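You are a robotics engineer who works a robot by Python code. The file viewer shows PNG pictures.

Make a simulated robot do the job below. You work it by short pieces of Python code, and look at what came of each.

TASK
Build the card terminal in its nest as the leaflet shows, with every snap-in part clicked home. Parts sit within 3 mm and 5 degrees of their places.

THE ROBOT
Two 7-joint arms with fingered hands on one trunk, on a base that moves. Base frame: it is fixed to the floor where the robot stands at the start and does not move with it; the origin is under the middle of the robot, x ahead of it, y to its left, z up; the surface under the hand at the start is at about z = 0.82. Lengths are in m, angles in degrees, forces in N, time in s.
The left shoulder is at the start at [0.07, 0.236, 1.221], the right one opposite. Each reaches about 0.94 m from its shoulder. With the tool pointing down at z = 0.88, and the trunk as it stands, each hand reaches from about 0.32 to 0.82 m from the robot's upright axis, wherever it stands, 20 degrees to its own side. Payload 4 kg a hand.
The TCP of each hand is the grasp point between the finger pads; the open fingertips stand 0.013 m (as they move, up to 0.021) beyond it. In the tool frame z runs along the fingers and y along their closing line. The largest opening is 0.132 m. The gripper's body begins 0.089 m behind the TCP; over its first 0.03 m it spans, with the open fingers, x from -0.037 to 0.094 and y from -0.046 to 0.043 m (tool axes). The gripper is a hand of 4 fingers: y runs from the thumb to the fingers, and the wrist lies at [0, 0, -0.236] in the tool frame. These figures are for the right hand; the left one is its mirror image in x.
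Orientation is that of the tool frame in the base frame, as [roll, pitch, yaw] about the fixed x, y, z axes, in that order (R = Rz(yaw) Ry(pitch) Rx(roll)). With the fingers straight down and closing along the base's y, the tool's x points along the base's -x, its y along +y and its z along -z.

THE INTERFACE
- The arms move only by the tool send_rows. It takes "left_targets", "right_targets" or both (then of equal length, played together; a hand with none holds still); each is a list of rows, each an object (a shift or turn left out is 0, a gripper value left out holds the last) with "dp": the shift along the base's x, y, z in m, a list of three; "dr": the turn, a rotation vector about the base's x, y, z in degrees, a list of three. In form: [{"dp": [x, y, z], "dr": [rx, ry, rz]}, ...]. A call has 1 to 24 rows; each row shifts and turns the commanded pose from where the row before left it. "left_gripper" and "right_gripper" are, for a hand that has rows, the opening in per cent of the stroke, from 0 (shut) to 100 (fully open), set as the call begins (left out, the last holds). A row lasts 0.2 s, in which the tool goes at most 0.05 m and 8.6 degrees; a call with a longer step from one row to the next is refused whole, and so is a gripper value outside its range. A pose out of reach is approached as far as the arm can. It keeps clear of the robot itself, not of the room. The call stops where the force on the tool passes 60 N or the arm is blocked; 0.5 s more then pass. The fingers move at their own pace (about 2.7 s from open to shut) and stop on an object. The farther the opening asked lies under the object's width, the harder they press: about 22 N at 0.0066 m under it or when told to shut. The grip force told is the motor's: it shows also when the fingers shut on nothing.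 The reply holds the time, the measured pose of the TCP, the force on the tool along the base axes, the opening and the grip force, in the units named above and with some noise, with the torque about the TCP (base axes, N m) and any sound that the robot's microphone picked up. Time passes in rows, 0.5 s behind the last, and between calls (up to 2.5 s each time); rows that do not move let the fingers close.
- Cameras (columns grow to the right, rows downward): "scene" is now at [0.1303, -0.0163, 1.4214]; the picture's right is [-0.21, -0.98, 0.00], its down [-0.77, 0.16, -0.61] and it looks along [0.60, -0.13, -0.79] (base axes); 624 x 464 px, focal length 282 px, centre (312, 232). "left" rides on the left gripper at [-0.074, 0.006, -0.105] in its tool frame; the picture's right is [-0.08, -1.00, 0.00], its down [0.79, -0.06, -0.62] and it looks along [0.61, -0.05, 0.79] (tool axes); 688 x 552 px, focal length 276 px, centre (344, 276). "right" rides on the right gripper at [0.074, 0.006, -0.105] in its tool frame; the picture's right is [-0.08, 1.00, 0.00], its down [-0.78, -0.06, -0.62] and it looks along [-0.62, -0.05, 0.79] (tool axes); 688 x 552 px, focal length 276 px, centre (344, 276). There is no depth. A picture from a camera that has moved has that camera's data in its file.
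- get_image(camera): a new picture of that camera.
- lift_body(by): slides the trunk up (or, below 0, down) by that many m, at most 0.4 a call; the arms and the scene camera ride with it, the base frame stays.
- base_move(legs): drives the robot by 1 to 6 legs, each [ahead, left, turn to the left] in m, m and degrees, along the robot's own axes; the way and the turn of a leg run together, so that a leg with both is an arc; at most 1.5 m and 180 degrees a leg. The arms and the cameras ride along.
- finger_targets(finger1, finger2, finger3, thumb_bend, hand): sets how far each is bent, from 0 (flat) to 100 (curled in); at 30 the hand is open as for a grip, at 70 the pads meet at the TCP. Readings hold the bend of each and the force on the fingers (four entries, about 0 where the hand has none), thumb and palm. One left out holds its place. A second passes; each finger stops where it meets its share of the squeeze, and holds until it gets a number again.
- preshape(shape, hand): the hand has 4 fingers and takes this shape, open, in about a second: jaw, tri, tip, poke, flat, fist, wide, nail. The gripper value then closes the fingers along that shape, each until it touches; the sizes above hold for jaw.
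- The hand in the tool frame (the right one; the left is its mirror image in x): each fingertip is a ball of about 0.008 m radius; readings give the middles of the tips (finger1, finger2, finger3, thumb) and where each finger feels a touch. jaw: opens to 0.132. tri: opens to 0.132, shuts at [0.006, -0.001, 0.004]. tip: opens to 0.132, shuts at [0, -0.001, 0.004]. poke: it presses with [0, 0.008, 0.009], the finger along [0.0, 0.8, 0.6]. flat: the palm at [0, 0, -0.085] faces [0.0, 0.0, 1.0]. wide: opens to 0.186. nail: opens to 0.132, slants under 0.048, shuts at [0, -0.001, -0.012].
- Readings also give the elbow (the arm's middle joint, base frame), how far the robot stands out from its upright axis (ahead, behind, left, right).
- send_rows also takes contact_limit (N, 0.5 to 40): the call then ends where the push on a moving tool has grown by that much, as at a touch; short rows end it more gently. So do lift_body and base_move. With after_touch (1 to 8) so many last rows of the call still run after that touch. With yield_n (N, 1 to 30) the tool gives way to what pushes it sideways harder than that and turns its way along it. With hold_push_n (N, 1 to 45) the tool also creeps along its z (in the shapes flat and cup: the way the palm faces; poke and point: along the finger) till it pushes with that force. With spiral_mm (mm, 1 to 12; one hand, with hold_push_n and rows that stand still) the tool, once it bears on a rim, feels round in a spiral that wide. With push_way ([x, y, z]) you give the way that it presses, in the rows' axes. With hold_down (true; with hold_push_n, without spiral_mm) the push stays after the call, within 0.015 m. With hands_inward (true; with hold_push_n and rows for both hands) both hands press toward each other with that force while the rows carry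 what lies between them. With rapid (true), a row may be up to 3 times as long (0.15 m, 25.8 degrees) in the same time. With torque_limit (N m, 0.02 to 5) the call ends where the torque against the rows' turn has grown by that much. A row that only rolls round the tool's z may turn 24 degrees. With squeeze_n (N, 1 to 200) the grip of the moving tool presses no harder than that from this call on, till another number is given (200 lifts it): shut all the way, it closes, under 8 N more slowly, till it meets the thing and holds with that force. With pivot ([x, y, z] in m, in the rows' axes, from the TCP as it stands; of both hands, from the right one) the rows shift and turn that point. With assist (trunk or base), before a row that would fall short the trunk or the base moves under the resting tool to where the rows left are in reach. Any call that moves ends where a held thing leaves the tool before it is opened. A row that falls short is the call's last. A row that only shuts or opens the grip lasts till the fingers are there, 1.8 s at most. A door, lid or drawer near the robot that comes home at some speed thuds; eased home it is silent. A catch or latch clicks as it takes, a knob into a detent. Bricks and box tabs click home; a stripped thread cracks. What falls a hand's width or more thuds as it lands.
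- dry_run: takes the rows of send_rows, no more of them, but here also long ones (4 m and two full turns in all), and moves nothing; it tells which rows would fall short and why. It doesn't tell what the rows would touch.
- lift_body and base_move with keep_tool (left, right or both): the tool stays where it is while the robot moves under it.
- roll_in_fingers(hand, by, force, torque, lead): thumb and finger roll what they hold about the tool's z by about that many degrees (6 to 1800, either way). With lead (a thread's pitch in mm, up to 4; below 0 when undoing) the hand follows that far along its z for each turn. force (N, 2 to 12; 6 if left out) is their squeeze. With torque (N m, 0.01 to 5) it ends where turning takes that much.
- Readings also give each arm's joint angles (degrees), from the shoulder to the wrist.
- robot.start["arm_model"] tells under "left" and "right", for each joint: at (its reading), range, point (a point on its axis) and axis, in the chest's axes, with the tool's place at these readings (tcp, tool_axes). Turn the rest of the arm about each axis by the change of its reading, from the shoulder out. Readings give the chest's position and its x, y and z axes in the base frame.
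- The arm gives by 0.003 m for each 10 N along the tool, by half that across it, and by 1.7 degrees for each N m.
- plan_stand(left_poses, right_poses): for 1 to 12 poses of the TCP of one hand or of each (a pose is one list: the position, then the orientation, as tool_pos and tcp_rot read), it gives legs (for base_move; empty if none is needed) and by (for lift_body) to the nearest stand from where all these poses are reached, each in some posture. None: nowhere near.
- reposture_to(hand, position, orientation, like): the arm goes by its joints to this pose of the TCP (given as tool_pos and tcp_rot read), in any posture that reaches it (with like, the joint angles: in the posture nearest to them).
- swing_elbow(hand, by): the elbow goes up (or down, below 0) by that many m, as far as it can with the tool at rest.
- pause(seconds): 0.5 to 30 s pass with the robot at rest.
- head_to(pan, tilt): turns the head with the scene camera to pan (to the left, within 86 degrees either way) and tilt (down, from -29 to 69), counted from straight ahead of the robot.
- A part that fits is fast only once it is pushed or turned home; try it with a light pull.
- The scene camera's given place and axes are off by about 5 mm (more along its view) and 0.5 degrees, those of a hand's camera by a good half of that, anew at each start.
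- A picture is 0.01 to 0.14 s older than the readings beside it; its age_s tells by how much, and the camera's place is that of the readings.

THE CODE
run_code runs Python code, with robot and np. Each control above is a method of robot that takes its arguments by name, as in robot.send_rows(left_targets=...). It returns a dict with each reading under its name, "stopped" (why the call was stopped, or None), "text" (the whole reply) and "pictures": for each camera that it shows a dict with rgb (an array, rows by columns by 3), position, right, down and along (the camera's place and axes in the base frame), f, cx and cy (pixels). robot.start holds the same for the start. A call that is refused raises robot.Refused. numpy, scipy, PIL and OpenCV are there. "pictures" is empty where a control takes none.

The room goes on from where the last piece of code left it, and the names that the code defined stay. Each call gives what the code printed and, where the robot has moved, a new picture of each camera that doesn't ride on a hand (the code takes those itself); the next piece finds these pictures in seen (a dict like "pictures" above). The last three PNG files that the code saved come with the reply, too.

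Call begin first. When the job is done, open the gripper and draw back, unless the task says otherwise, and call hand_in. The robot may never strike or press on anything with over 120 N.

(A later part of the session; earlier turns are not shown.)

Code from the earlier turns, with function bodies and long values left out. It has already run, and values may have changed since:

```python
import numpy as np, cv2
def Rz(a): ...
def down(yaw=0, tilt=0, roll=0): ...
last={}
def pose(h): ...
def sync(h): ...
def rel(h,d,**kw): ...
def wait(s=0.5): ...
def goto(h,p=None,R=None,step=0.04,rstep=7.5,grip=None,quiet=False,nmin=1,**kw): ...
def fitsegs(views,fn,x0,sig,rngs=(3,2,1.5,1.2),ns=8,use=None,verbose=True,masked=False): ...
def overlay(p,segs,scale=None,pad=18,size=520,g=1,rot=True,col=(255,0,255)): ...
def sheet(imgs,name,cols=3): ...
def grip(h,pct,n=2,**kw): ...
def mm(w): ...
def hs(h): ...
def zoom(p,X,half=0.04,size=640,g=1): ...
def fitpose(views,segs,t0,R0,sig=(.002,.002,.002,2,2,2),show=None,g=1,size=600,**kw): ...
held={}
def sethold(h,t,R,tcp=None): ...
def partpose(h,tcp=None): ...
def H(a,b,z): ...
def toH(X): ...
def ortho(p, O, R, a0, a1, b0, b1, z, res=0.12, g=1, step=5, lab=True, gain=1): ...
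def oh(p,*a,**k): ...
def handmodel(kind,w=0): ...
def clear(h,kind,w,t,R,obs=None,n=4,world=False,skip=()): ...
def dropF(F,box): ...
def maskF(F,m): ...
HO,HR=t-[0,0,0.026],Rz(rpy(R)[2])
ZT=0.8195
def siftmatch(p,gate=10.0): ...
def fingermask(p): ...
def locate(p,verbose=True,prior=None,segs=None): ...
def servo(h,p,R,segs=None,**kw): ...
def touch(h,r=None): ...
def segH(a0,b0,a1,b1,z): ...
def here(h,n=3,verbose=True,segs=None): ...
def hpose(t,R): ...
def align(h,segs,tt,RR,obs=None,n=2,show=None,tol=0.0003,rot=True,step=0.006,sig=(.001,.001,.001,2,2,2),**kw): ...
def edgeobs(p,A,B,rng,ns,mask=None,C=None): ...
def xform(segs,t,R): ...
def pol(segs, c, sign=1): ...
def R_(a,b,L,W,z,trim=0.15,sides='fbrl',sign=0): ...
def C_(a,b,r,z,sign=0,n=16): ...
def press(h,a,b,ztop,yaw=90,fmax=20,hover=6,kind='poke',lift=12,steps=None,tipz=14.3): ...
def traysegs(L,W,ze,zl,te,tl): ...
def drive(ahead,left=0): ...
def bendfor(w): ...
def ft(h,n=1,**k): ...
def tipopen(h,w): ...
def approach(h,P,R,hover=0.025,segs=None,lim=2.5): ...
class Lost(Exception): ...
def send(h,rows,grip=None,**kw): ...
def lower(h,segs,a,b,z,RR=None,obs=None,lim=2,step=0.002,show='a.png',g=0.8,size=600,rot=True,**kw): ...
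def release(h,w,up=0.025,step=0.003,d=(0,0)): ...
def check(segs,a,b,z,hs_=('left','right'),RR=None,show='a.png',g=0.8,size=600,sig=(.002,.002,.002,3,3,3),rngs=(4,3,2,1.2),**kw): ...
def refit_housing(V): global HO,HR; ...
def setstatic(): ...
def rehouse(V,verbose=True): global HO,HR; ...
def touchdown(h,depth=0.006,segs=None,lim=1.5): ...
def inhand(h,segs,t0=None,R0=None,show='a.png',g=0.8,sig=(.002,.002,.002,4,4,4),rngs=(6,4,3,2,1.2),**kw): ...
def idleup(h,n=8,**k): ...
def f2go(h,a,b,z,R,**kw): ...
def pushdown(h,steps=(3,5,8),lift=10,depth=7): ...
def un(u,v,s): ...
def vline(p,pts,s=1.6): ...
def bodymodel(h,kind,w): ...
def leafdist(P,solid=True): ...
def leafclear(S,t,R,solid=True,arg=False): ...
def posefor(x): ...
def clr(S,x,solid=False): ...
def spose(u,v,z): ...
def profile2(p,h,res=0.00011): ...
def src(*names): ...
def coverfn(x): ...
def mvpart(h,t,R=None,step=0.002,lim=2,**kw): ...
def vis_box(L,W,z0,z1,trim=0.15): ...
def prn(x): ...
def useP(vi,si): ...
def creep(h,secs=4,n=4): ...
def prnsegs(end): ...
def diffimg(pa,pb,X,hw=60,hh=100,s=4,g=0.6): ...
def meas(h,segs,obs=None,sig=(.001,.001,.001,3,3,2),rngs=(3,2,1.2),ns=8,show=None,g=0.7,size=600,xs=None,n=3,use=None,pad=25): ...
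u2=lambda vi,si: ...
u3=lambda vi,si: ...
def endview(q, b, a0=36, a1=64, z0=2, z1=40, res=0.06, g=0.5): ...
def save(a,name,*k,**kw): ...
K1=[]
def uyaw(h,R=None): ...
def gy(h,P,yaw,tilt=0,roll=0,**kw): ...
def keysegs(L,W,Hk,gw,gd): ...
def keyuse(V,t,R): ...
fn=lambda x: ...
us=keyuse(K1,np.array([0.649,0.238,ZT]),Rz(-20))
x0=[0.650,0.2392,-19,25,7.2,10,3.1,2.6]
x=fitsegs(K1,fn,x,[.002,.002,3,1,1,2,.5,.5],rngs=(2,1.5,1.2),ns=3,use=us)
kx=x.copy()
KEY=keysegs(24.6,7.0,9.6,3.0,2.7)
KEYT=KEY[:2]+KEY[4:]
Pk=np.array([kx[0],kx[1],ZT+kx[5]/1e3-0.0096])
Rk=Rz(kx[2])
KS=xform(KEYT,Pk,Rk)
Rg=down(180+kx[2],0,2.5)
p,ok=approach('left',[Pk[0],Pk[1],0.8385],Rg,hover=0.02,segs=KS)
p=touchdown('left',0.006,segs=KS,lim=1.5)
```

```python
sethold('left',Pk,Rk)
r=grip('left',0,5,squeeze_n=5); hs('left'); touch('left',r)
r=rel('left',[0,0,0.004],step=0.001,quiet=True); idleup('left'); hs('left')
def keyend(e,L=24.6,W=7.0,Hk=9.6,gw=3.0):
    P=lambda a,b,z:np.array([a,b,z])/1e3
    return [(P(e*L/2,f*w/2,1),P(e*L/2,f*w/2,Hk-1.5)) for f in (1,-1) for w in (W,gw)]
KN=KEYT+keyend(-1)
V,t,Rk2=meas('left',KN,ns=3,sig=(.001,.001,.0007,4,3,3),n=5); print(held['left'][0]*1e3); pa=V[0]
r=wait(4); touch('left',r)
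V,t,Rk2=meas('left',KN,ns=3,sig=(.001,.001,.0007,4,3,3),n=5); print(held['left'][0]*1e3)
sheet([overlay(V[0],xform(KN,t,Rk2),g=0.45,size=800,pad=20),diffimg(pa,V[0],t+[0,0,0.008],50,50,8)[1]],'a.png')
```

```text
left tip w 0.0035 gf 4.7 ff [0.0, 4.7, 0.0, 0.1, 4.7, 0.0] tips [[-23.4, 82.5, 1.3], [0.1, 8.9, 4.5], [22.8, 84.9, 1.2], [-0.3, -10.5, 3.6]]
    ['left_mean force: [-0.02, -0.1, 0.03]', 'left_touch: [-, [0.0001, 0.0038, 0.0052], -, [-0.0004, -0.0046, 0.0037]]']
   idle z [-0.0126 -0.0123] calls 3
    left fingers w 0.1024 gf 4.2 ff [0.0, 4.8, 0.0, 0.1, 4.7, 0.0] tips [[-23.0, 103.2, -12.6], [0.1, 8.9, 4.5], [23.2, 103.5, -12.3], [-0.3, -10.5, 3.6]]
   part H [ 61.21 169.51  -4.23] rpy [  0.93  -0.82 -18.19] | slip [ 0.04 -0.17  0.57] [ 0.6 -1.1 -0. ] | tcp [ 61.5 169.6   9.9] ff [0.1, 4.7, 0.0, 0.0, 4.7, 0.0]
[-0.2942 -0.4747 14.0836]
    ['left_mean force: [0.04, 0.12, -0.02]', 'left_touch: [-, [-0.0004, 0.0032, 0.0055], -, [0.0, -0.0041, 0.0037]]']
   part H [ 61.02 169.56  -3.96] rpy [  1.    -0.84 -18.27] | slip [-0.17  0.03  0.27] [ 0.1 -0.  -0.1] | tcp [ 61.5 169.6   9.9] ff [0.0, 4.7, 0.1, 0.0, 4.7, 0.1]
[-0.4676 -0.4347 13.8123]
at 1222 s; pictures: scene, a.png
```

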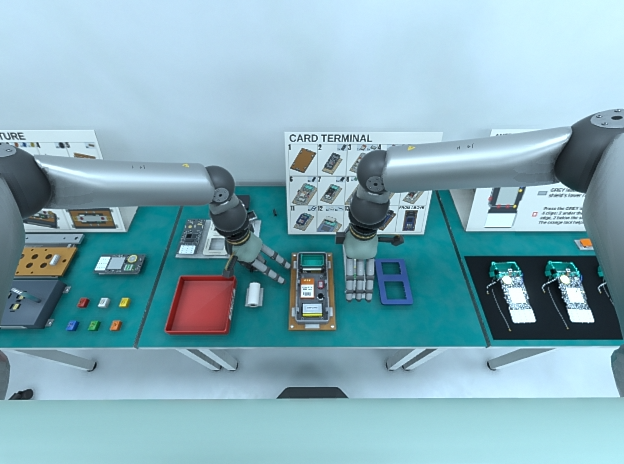

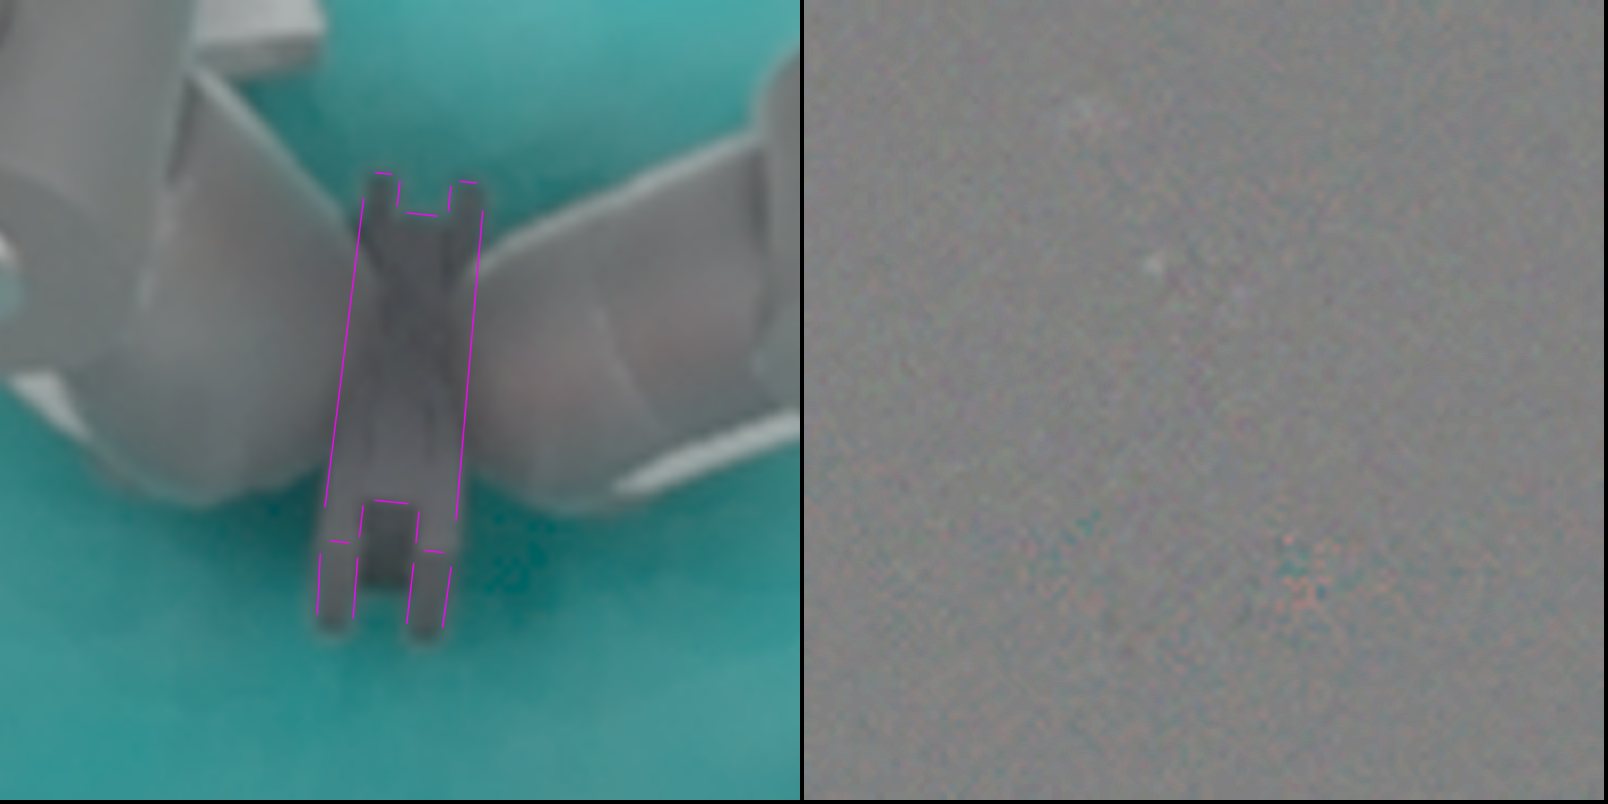

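```python
r=goto('right',H(-55,-85,62),down(90),step=0.03)
r=rel('left',[0,0,0.04],step=0.008,quiet=True)
r=gy('left',H(-23,60,50),0,0,2.0,step=0.012); hs('left')
# key frame turned by 180 degrees (it is symmetric)
t,Rk2=partpose('left'); sethold('left',t,Rk2@Rz(180)); KN=KEYT+keyend(1)
r=mvpart('left',H(-23,48,33),HR,step=0.006,lim=3)
V=[here('left',5),here('right',5)]; rehouse(V)
sheet([zoom(V[0],H(-23,42,28),0.035,900,0.5),zoom(V[1],H(-23,42,28),0.035,900,0.5)],'a.png')
sheet([oh(q,-42,-4,33,48,26,res=0.04,g=0.6,step=1) for q in V],'b.png')
```

```text
right t=1223.3 pos [ 0.5343 -0.0152  0.8934] rot [ 0.   0.3 90. ] F [-0.4  0.   0.4] w 0.1854 gf 0.1 stop None
left t=1227.5 pos [0.6088 0.183  0.8791] rot [ 1.8  0.  81. ] F [ 0.6 -0.2  0.2] w 0.1025 gf 4.9 stop None
left t=1230.1 pos [0.567  0.1279 0.8807] rot [ 2.  -0.1  0.1] F [-0.3 -0.7  0.3] w 0.1025 gf 4.5 stop None
    left fingers w 0.1025 gf 4.5 ff [0.1, 4.6, 0.1, 0.0, 4.6, 0.1] tips [[-23.0, 103.2, -12.6], [0.1, 8.9, 4.5], [23.2, 103.5, -12.3], [0.0, -11.0, 4.1]]
left loc: pts 3/4 edges 55 corr [-0.3  0.1  0.4] sd [0.09 0.09 0.13] tcp [0.5653 0.1142 0.877 ] [ 3.91 -0.69  0.02]
right loc: pts 55/64 edges 137 corr [-0.6  0.6  0.2] sd [0.1  0.11 0.13] tcp [ 0.5341 -0.016   0.8929] [ 0.09  0.2  90.03]
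pose [0.5888 0.0693 0.8293] [ 0.    0.   -0.09] moved [-0.01  0.14  0.  ] [0.   0.   0.11]
at 1232 s; pictures: scene, a.png, b.png
```

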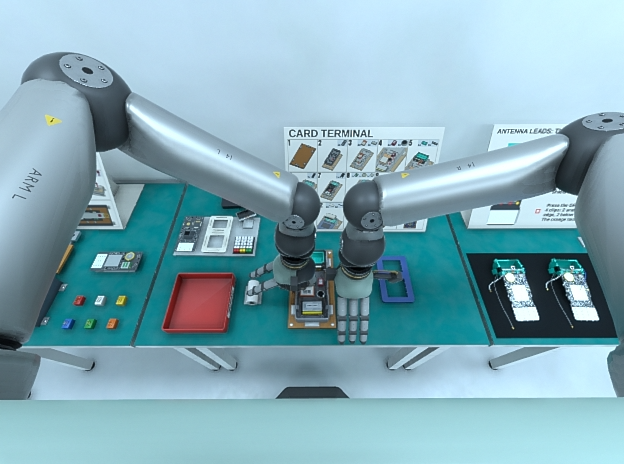

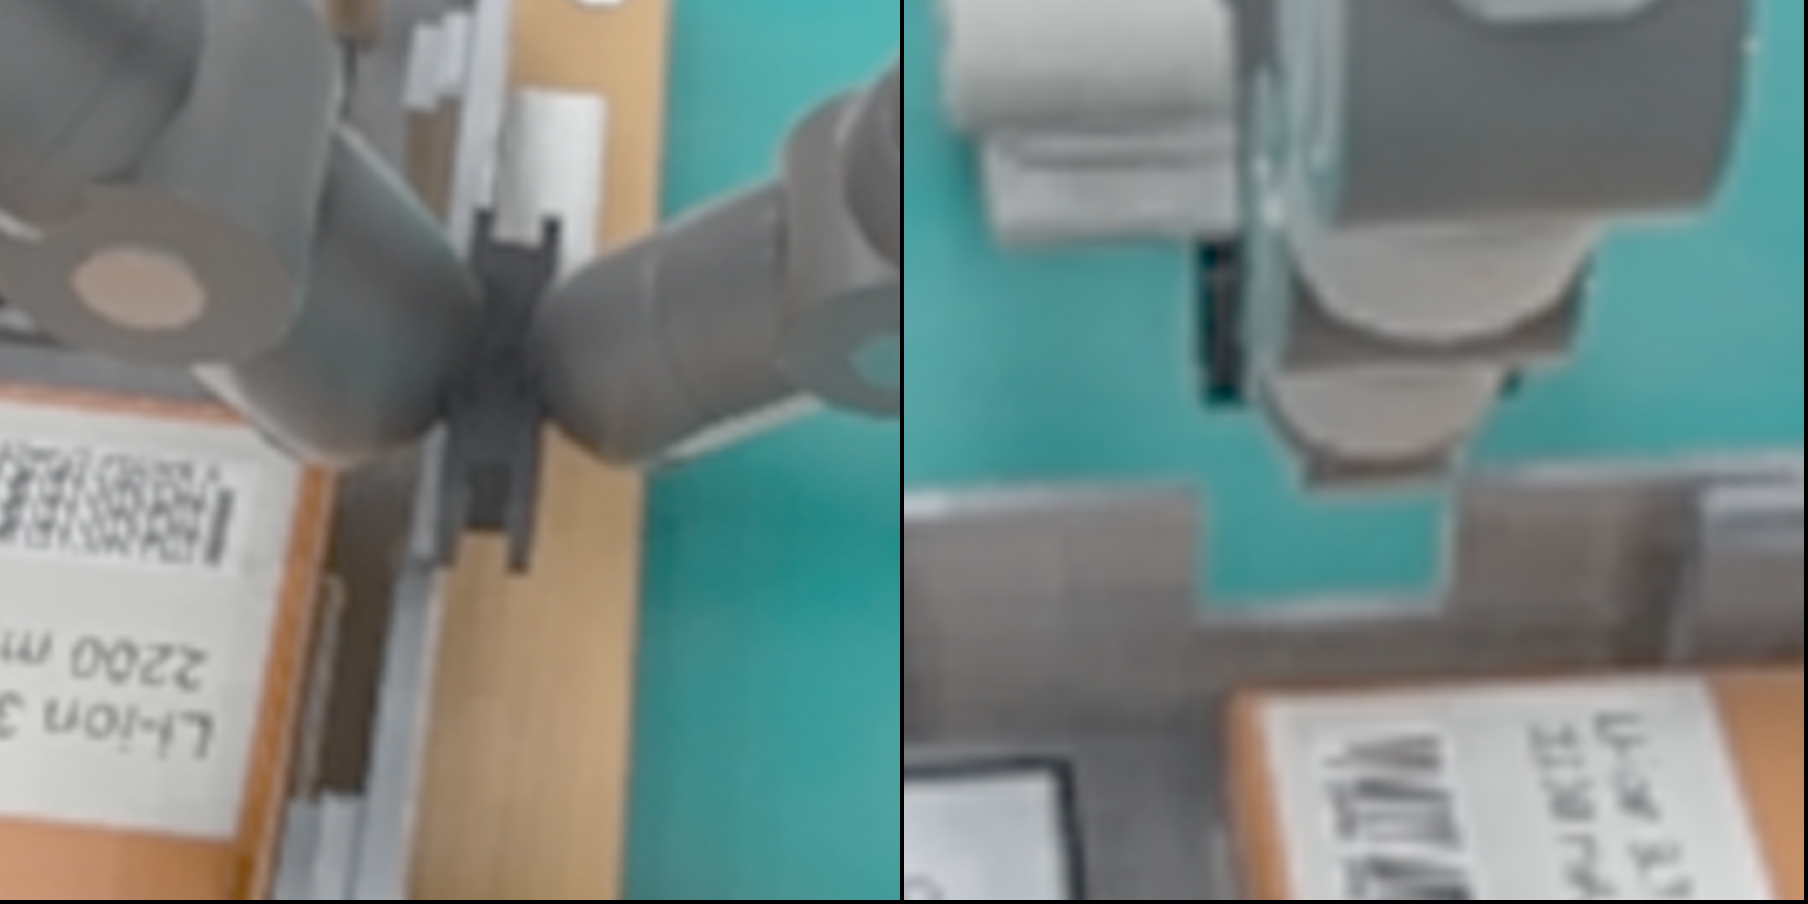

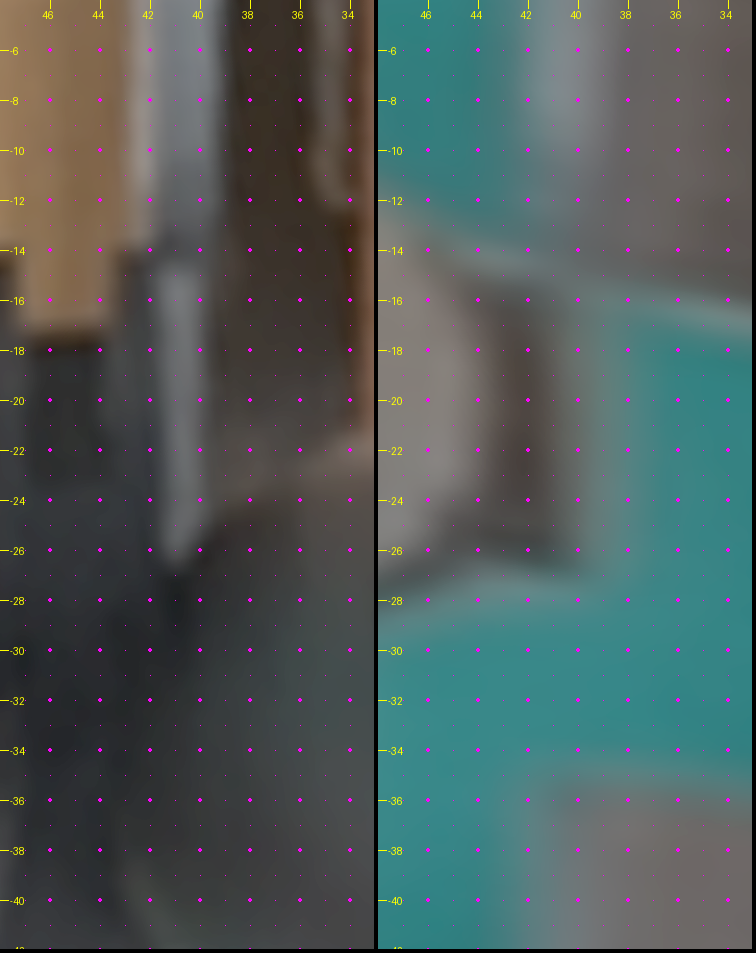

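```python
def notch(x,s=1):
    a0,a1,bi,bo,zb=x; P=lambda a,b,z:H(a,s*b,z)
    return [(P(a0,bi,zb+1.5),P(a0,bi,24.5)),(P(a1,bi,zb+1.5),P(a1,bi,24.5)),(P(a0+2,bo,zb),P(a1-2,bo,zb)),
            (P(a1,bi+.5,26),P(a1,bo-.5,26)),(P(a1+2,bi,26),P(a1+17,bi,26)),(P(a1+2,bo,26),P(a1+17,bo,26)),(P(a0-20,bi,26),P(a0-2,bi,26)),(P(a0-20,bo,26),P(a0-2,bo,26))]
un=lambda vi,si: (si in(3,4,5)) if vi==0 else (si in (0,1,2,5,7))
x=fitsegs(V,notch,[-35,-14.4,39.4,41.8,17],[1,1,.5,.5,1],rngs=(2,1.5,1.2),use=un); nx=x.copy()
V,t,Rk2=meas('left',KN,ns=3,sig=(.001,.001,.0007,4,3,3),n=6)
def aview(q,a,b0,b1,z0,z1,res=0.04,g=0.5):
    O=H(a,0,0); Rr=HR@np.array([[0,0,-1],[0,1,0],[1,0,0]])
    return ortho(q,O,Rr,z0,z1,b0,b1,0,res=res,g=g,step=1)
tH=toH(t)
sheet([overlay(V[0],xform(KN,t,Rk2),g=0.45,size=800,pad=20),aview(V[0],tH[0]+12.3,tH[1]-8,tH[1]+8,tH[2]-6,tH[2]+18,0.03)],'a.png')
```

```text
fit [-35.01135 -14.83264  39.27543  42.65999  17.10629] sd [0.09365 0.05867 0.05369 0.06837 0.71273] med|r| 0.14 n=59
   part H [-22.6   45.81  33.35] rpy [-0.32 -0.96 -0.24] | slip [ 0.11  0.02 -0.01] [-0.4 -1.  -0.4] | tcp [-23.3  45.3  47.2] ff [0.1, 4.6, 0.0, 0.0, 4.6, 0.1]
at 1233 s; pictures: scene, a.png
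```

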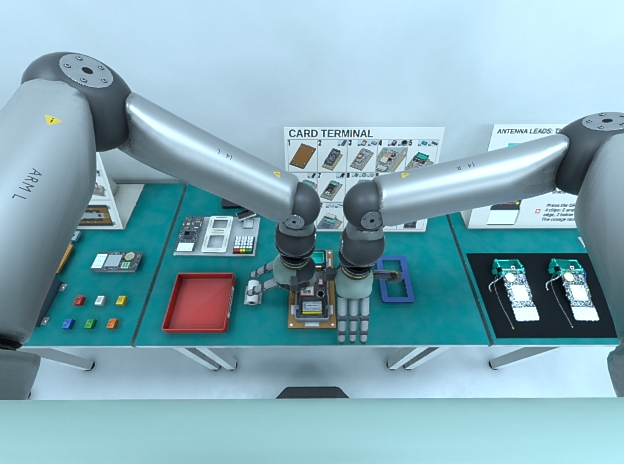

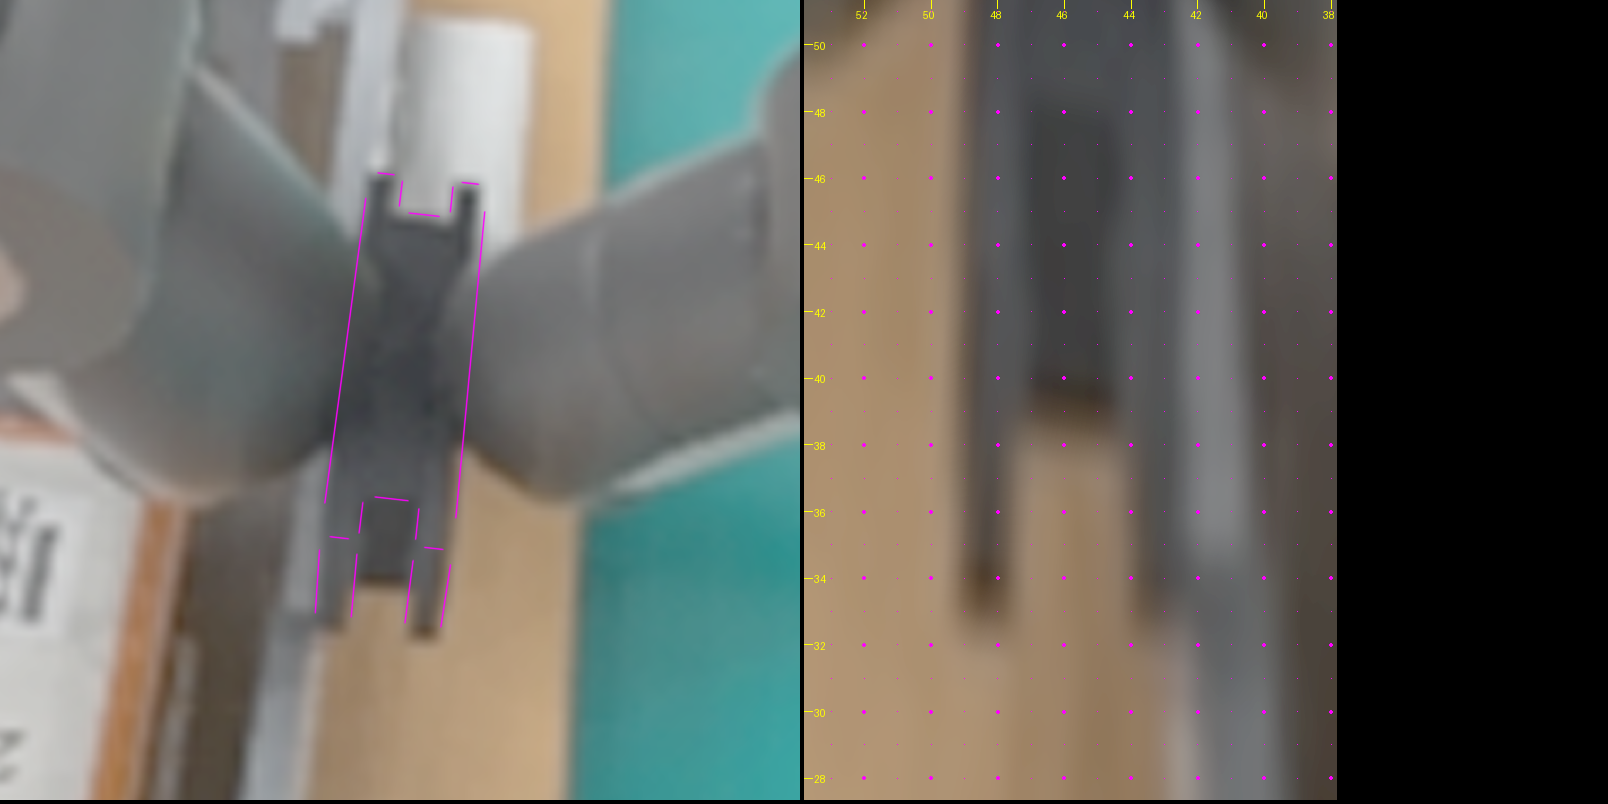

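```python
Pm=lambda a,b,z:np.array([a,b,z])/1e3
KO=[(Pm(-12.3,-3.5,1),Pm(-12.3,-3.5,8.5)),(Pm(-12,-3.5,0),Pm(-9.5,-3.5,0))]
KA=KN+KO; uk=lambda vi,si: (si<len(KN)) if vi==0 else si>=len(KN)
for i in range(6):
    r=mvpart('left',H(-24.9,40.6,28.0),HR if i<2 else None,step=0.002 if i==0 else 0.0007,lim=1.5)
    V,t,Rk2=meas('left',KA,'right',ns=3,sig=(.0005,.0005,.0005,1,1.5,1),n=5,use=uk)
    e=toH(t)-[-24.9,40.6,28]
    if not r['ok'] or (i>0 and np.abs(e[:2]).max()<0.25): break
sheet([overlay(V[0],xform(KN,t,Rk2),g=0.45,size=900,pad=25),overlay(V[1],xform(KO,t,Rk2)+notch(nx)[:3],g=0.5,size=900,pad=15)],'a.png')
```

```text
part H [-25.37  40.63  27.54] rpy [-0.56 -0.56  0.3 ] | slip [-0.5  -0.09 -0.67] [-0.2 -0.2  0.5] | tcp [-25.5  40.2  42. ] ff [0.1, 4.6, 0.1, 0.0, 4.7, 0.1]
   part H [-25.5   40.53  27.74] rpy [ 0.08 -0.72 -0.09] | slip [-0.25  0.03 -0.33] [-0.  -0.9 -0.4] | tcp [-25.2  39.9  42.6] ff [0.1, 4.6, 0.0, 0.0, 4.7, 0.0]
   part H [-24.69  40.07  27.81] rpy [-0.44  0.37 -0.25] | slip [-0.19 -0.04 -0.23] [-0.5  1.1 -0.2] | tcp [-24.2  39.5  42.9] ff [0.0, 4.7, 0.0, 0.1, 4.6, 0.1]
   part H [-24.64  40.6   28.07] rpy [-0.3   0.83  0.29] | slip [-0.   -0.1  -0.02] [0.1 0.5 0.5] | tcp [-24.1  40.1  43.1] ff [0.1, 4.6, 0.0, 0.1, 4.8, 0.0]
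   part H [-24.68  40.56  28.09] rpy [-0.45  0.78  0.42] | slip [ 0.03 -0.03  0.06] [-0.1 -0.1  0.1] | tcp [-24.2  40.1  43.1] ff [0.1, 4.7, 0.0, 0.0, 4.7, 0.0]
at 1241 s; pictures: scene, a.png
```

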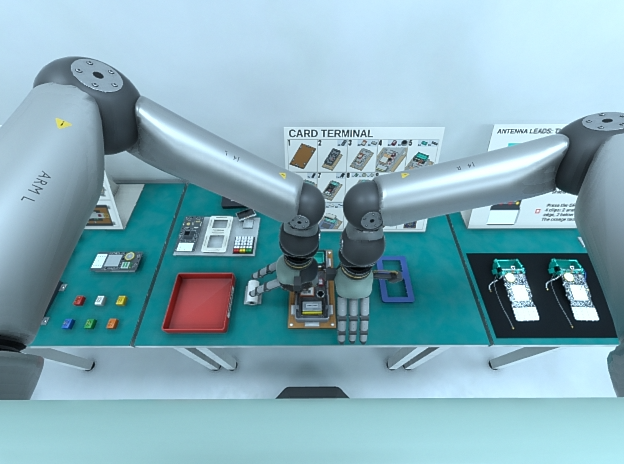

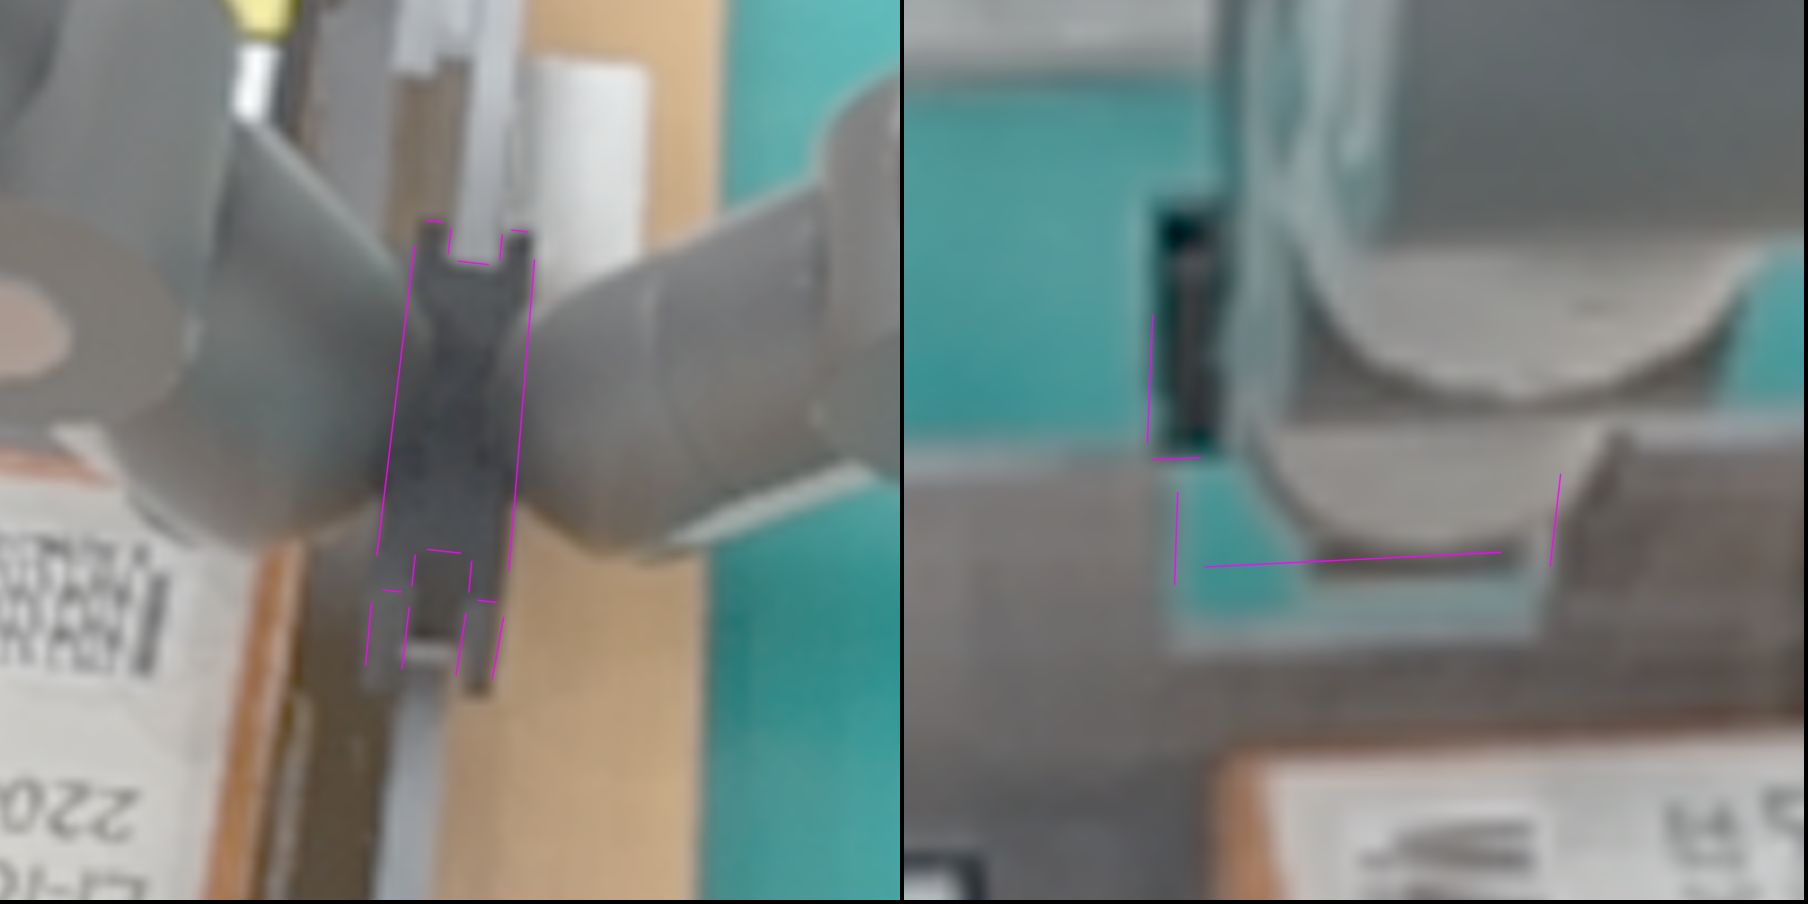

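```python
r=mvpart('left',H(-25.0,40.6,23.5),None,step=0.0005,lim=1.3)
V,t,Rk2=meas('left',KA,'right',ns=3,sig=(.0005,.0005,.0005,2,4,2),n=5,use=uk); touch('left',wait(0.5))
sheet([overlay(V[0],xform(KN,t,Rk2),g=0.45,size=900,pad=25),zoom(V[1],H(-25,40,24),0.025,900,0.5)],'a.png')
```

```text
part H [-25.53  40.47  23.05] rpy [-0.59  0.45 -0.29] | slip [-0.03  0.17 -0.05] [-0.2 -0.3 -0.7] | tcp [-25.   39.8  38.1] ff [0.0, 4.7, 0.1, 0.0, 4.7, 0.0]
    ['left_mean force: [0.03, -0.01, -0.02]', 'left_touch: [-, [0.0002, 0.003, 0.0056], -, [0.0003, -0.0038, 0.0049]]']
at 1244 s; pictures: scene, a.png
```

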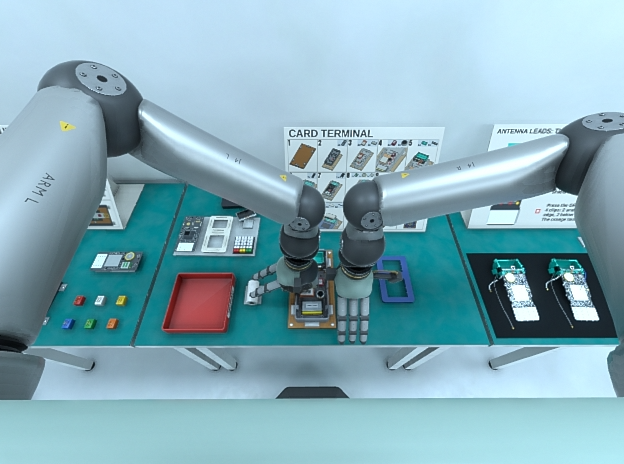

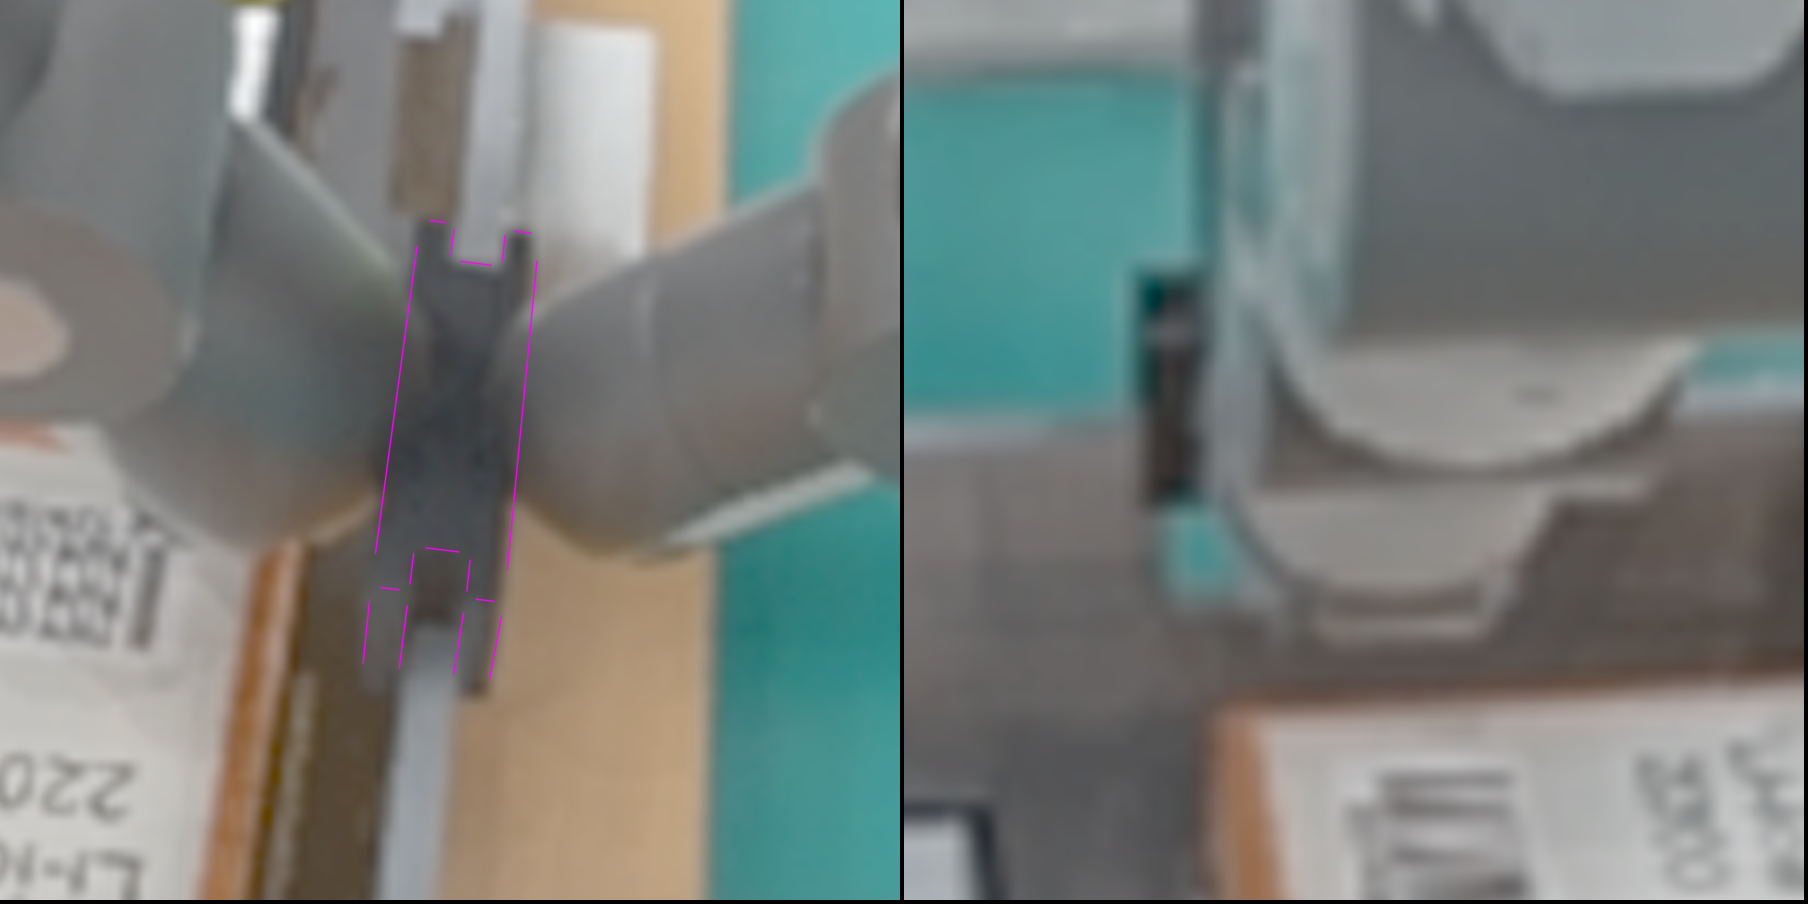

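```python
for zb in (19.5,13.5):
    r=mvpart('left',H(-25.2,40.55,zb),None,step=0.0007,lim=1.8)
    V,t,Rk2=meas('left',KEYT,ns=3,sig=(.0003,.0005,.0003,1,2,2),n=5); touch('left',wait(0.5))
    if not r['ok']: break
q=here('right',4,False)
sheet([overlay(V[0],xform(KEYT,t,Rk2),g=0.45,size=900,pad=25),zoom(q,H(-25,40,24),0.025,900,0.5)],'a.png')
```

```text
part H [-25.35  40.83  19.99] rpy [-0.06  2.08  0.02] | slip [-0.05 -0.1   0.12] [0.5 1.6 0.3] | tcp [-24.8  40.3  34.9] ff [0.0, 4.7, 0.0, 0.0, 4.6, 0.0]
    ['left_mean force: [0.3, 0.04, 0.05]', 'left_touch: [-, [0.0002, 0.0036, 0.0053], -, [-0.0004, -0.0044, 0.0041]]']
   >> stopped in row 9 (left hand): the force on the tool changed by as much as was asked; the commanded pose now lies on the row's line, as far along as the tool got
    ['left_touch: [-, [-0.0006, 0.0036, 0.0043], -, [0.0004, -0.0042, 0.0041]]']
   part H [-25.51  40.61  15.9 ] rpy [0.12 2.44 0.93] | slip [-0.1   0.26  0.08] [0.2 0.4 0.9] | tcp [-24.8  39.8  30.8] ff [0.1, 4.9, 0.0, 0.1, 4.8, 0.1]
    ['left_mean force: [-0.2, 0.31, 0.15]', 'left_touch: [-, [0.0002, 0.0037, 0.0054], -, [-0.0001, -0.0045, 0.0041]]']
at 1251 s; pictures: scene, a.png
```

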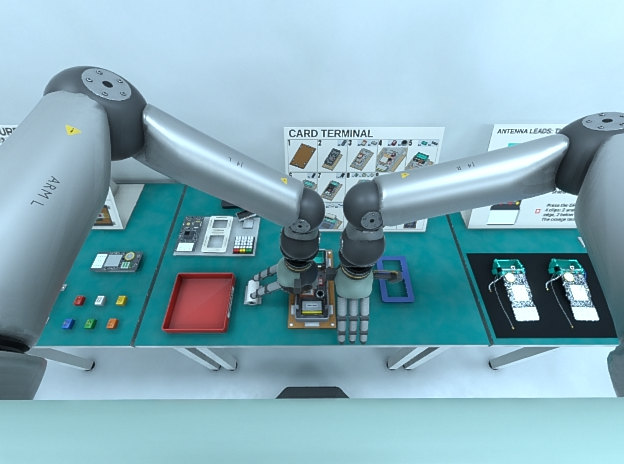

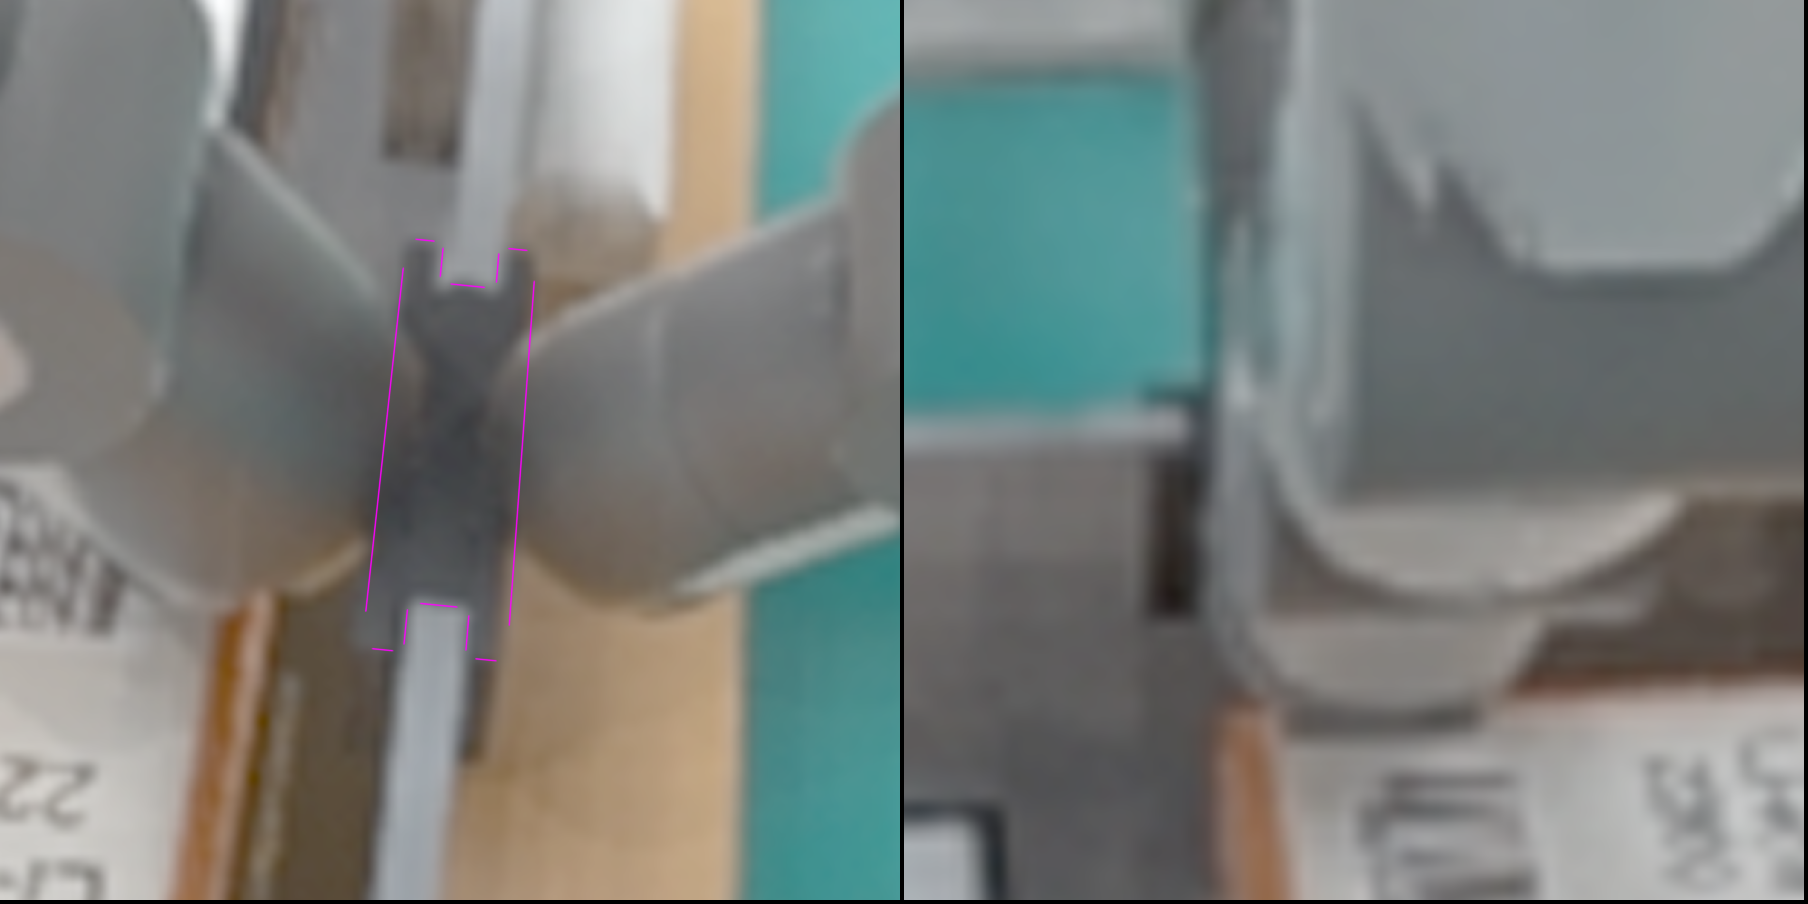

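```python
code='''
def pushhold(h,steps=(3,5),n=6):
    for F in steps:
        r=send(h,[{'dp':[0,0,0]}]*n,hold_push_n=F,push_way=[0,0,-1]); sync(h); print('F',F,'tcp',toH(pose(h)[0]).round(1)); touch(h,r)
        if 'heard' in r['text']: return True
    return False
'''
open('lib23.py','w').write(code); exec(code)
ok=pushhold('left',(3,5)); print(ok); hs('left')
V,t,Rk2=meas('left',KEYT,ns=3,sig=(.0003,.0005,.001,1,2,2),n=5,show='a.png',g=0.45,size=800)
```

```text
F 3 tcp [-24.5  40.4  30.7]
    ['left_mean force: [-0.28, -0.03, 2.95]', 'left_touch: [-, [-0.0009, 0.0026, 0.0051], -, [-0.0013, -0.0077, 0.0083]]']
   >> stopped in row 6 (left hand): the held thing left the tool; the commanded pose is now the measured one
Traceback (most recent call last):
  File "code154", line 9, in <module>
    ok=pushhold('left',(3,5)); print(ok); hs('left')
  File "code56", line 7, in send
    if r['stopped'] and 'left the tool' in r['stopped']: sync(h); raise Lost(r['stopped'])
                                                                  ^^^^^^^^^^^^^^^^^^^^^^^^
Lost: stopped in row 6 (left hand): the held thing left the tool; the commanded pose is now the measured one
at 1254 s; pictures: scene
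```

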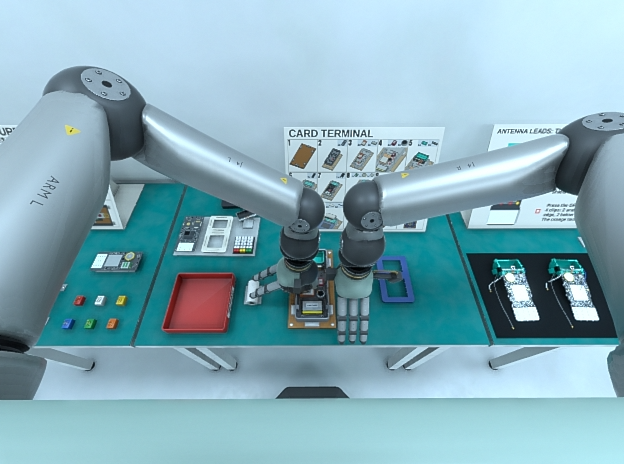

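```python
hs('left'); print(last['text'][:600])
r=rel('left',[0,0,0.0008],step=0.0008,quiet=True)
r=grip('left',mm(14),4); hs('left')
r=rel('left',[0,0,0.025],step=0.004,contact_limit=3,quiet=True)
V=[here('left',5,False),here('right',5,False)]
t,Rk2=fitpose(V,KEYT,H(-25.2,40.6,15.9),HR,sig=(.001,.001,.001,3,3,2),ns=3,rngs=(2,1.5,1.2),show='a.png',g=0.5,size=850); print(toH(t))
```

```text
left fingers w 0.1039 gf 3.4 ff [0.1, 3.5, 0.0, 0.0, 3.1, 0.0] tips [[-23.0, 103.2, -12.6], [0.1, 8.9, 4.5], [22.9, 103.8, -12.5], [0.2, -13.3, 3.3]]
time: 1254.0
left_tool_pos: [0.5748, -0.0096, 0.8603]
left_tcp_rot: [175.4, -0.7, 168.1]
left_wrist_force: [0.3, 1.0, -0.2]
left_mean force: [-0.11, -0.36, 4.28]
left_wrist_torque: [0.02, 0.02, 0.02]
left_grip_width: 0.1039
left_gripper_force: 3.4
left_shape: fingers
left_bend: [0.0, 70.0, 0.0, 68.0]
left_finger forces: [0.1, 3.5, 0.0, 0.0, 3.1, 0.0]
left_fingertips: [[-0.023, 0.1032, -0.0126], [0.0001, 0.0089, 0.0045], [0.0229, 0.1038, -0.0125], [0.0002, -0.0133, 0.0033]]
left_touch: [-, [0.0006, 0.0015, 0.0046], -, [-0.0015, -0.0061, 0.0046]]
left_joint angles: [94.6, 5.3, -127.2, 103.4, -57
    left tip w 0.0137 gf 0.2 ff [0.1, 0.1, 0.0, 0.0, 0.2, 0.1] tips [[-23.7, 101.9, -11.9], [-0.5, 15.5, 5.1], [23.0, 103.6, -11.7], [-0.4, -17.3, 4.4]]
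pose [0.5643 0.1104 0.8456] [ 2.64 -0.17  0.16] moved [0.71 0.48 0.37] [ 2.64 -0.17  0.25]
[-24.4914  41.0818  16.2663]
at 1259 s; pictures: scene, a.png
```

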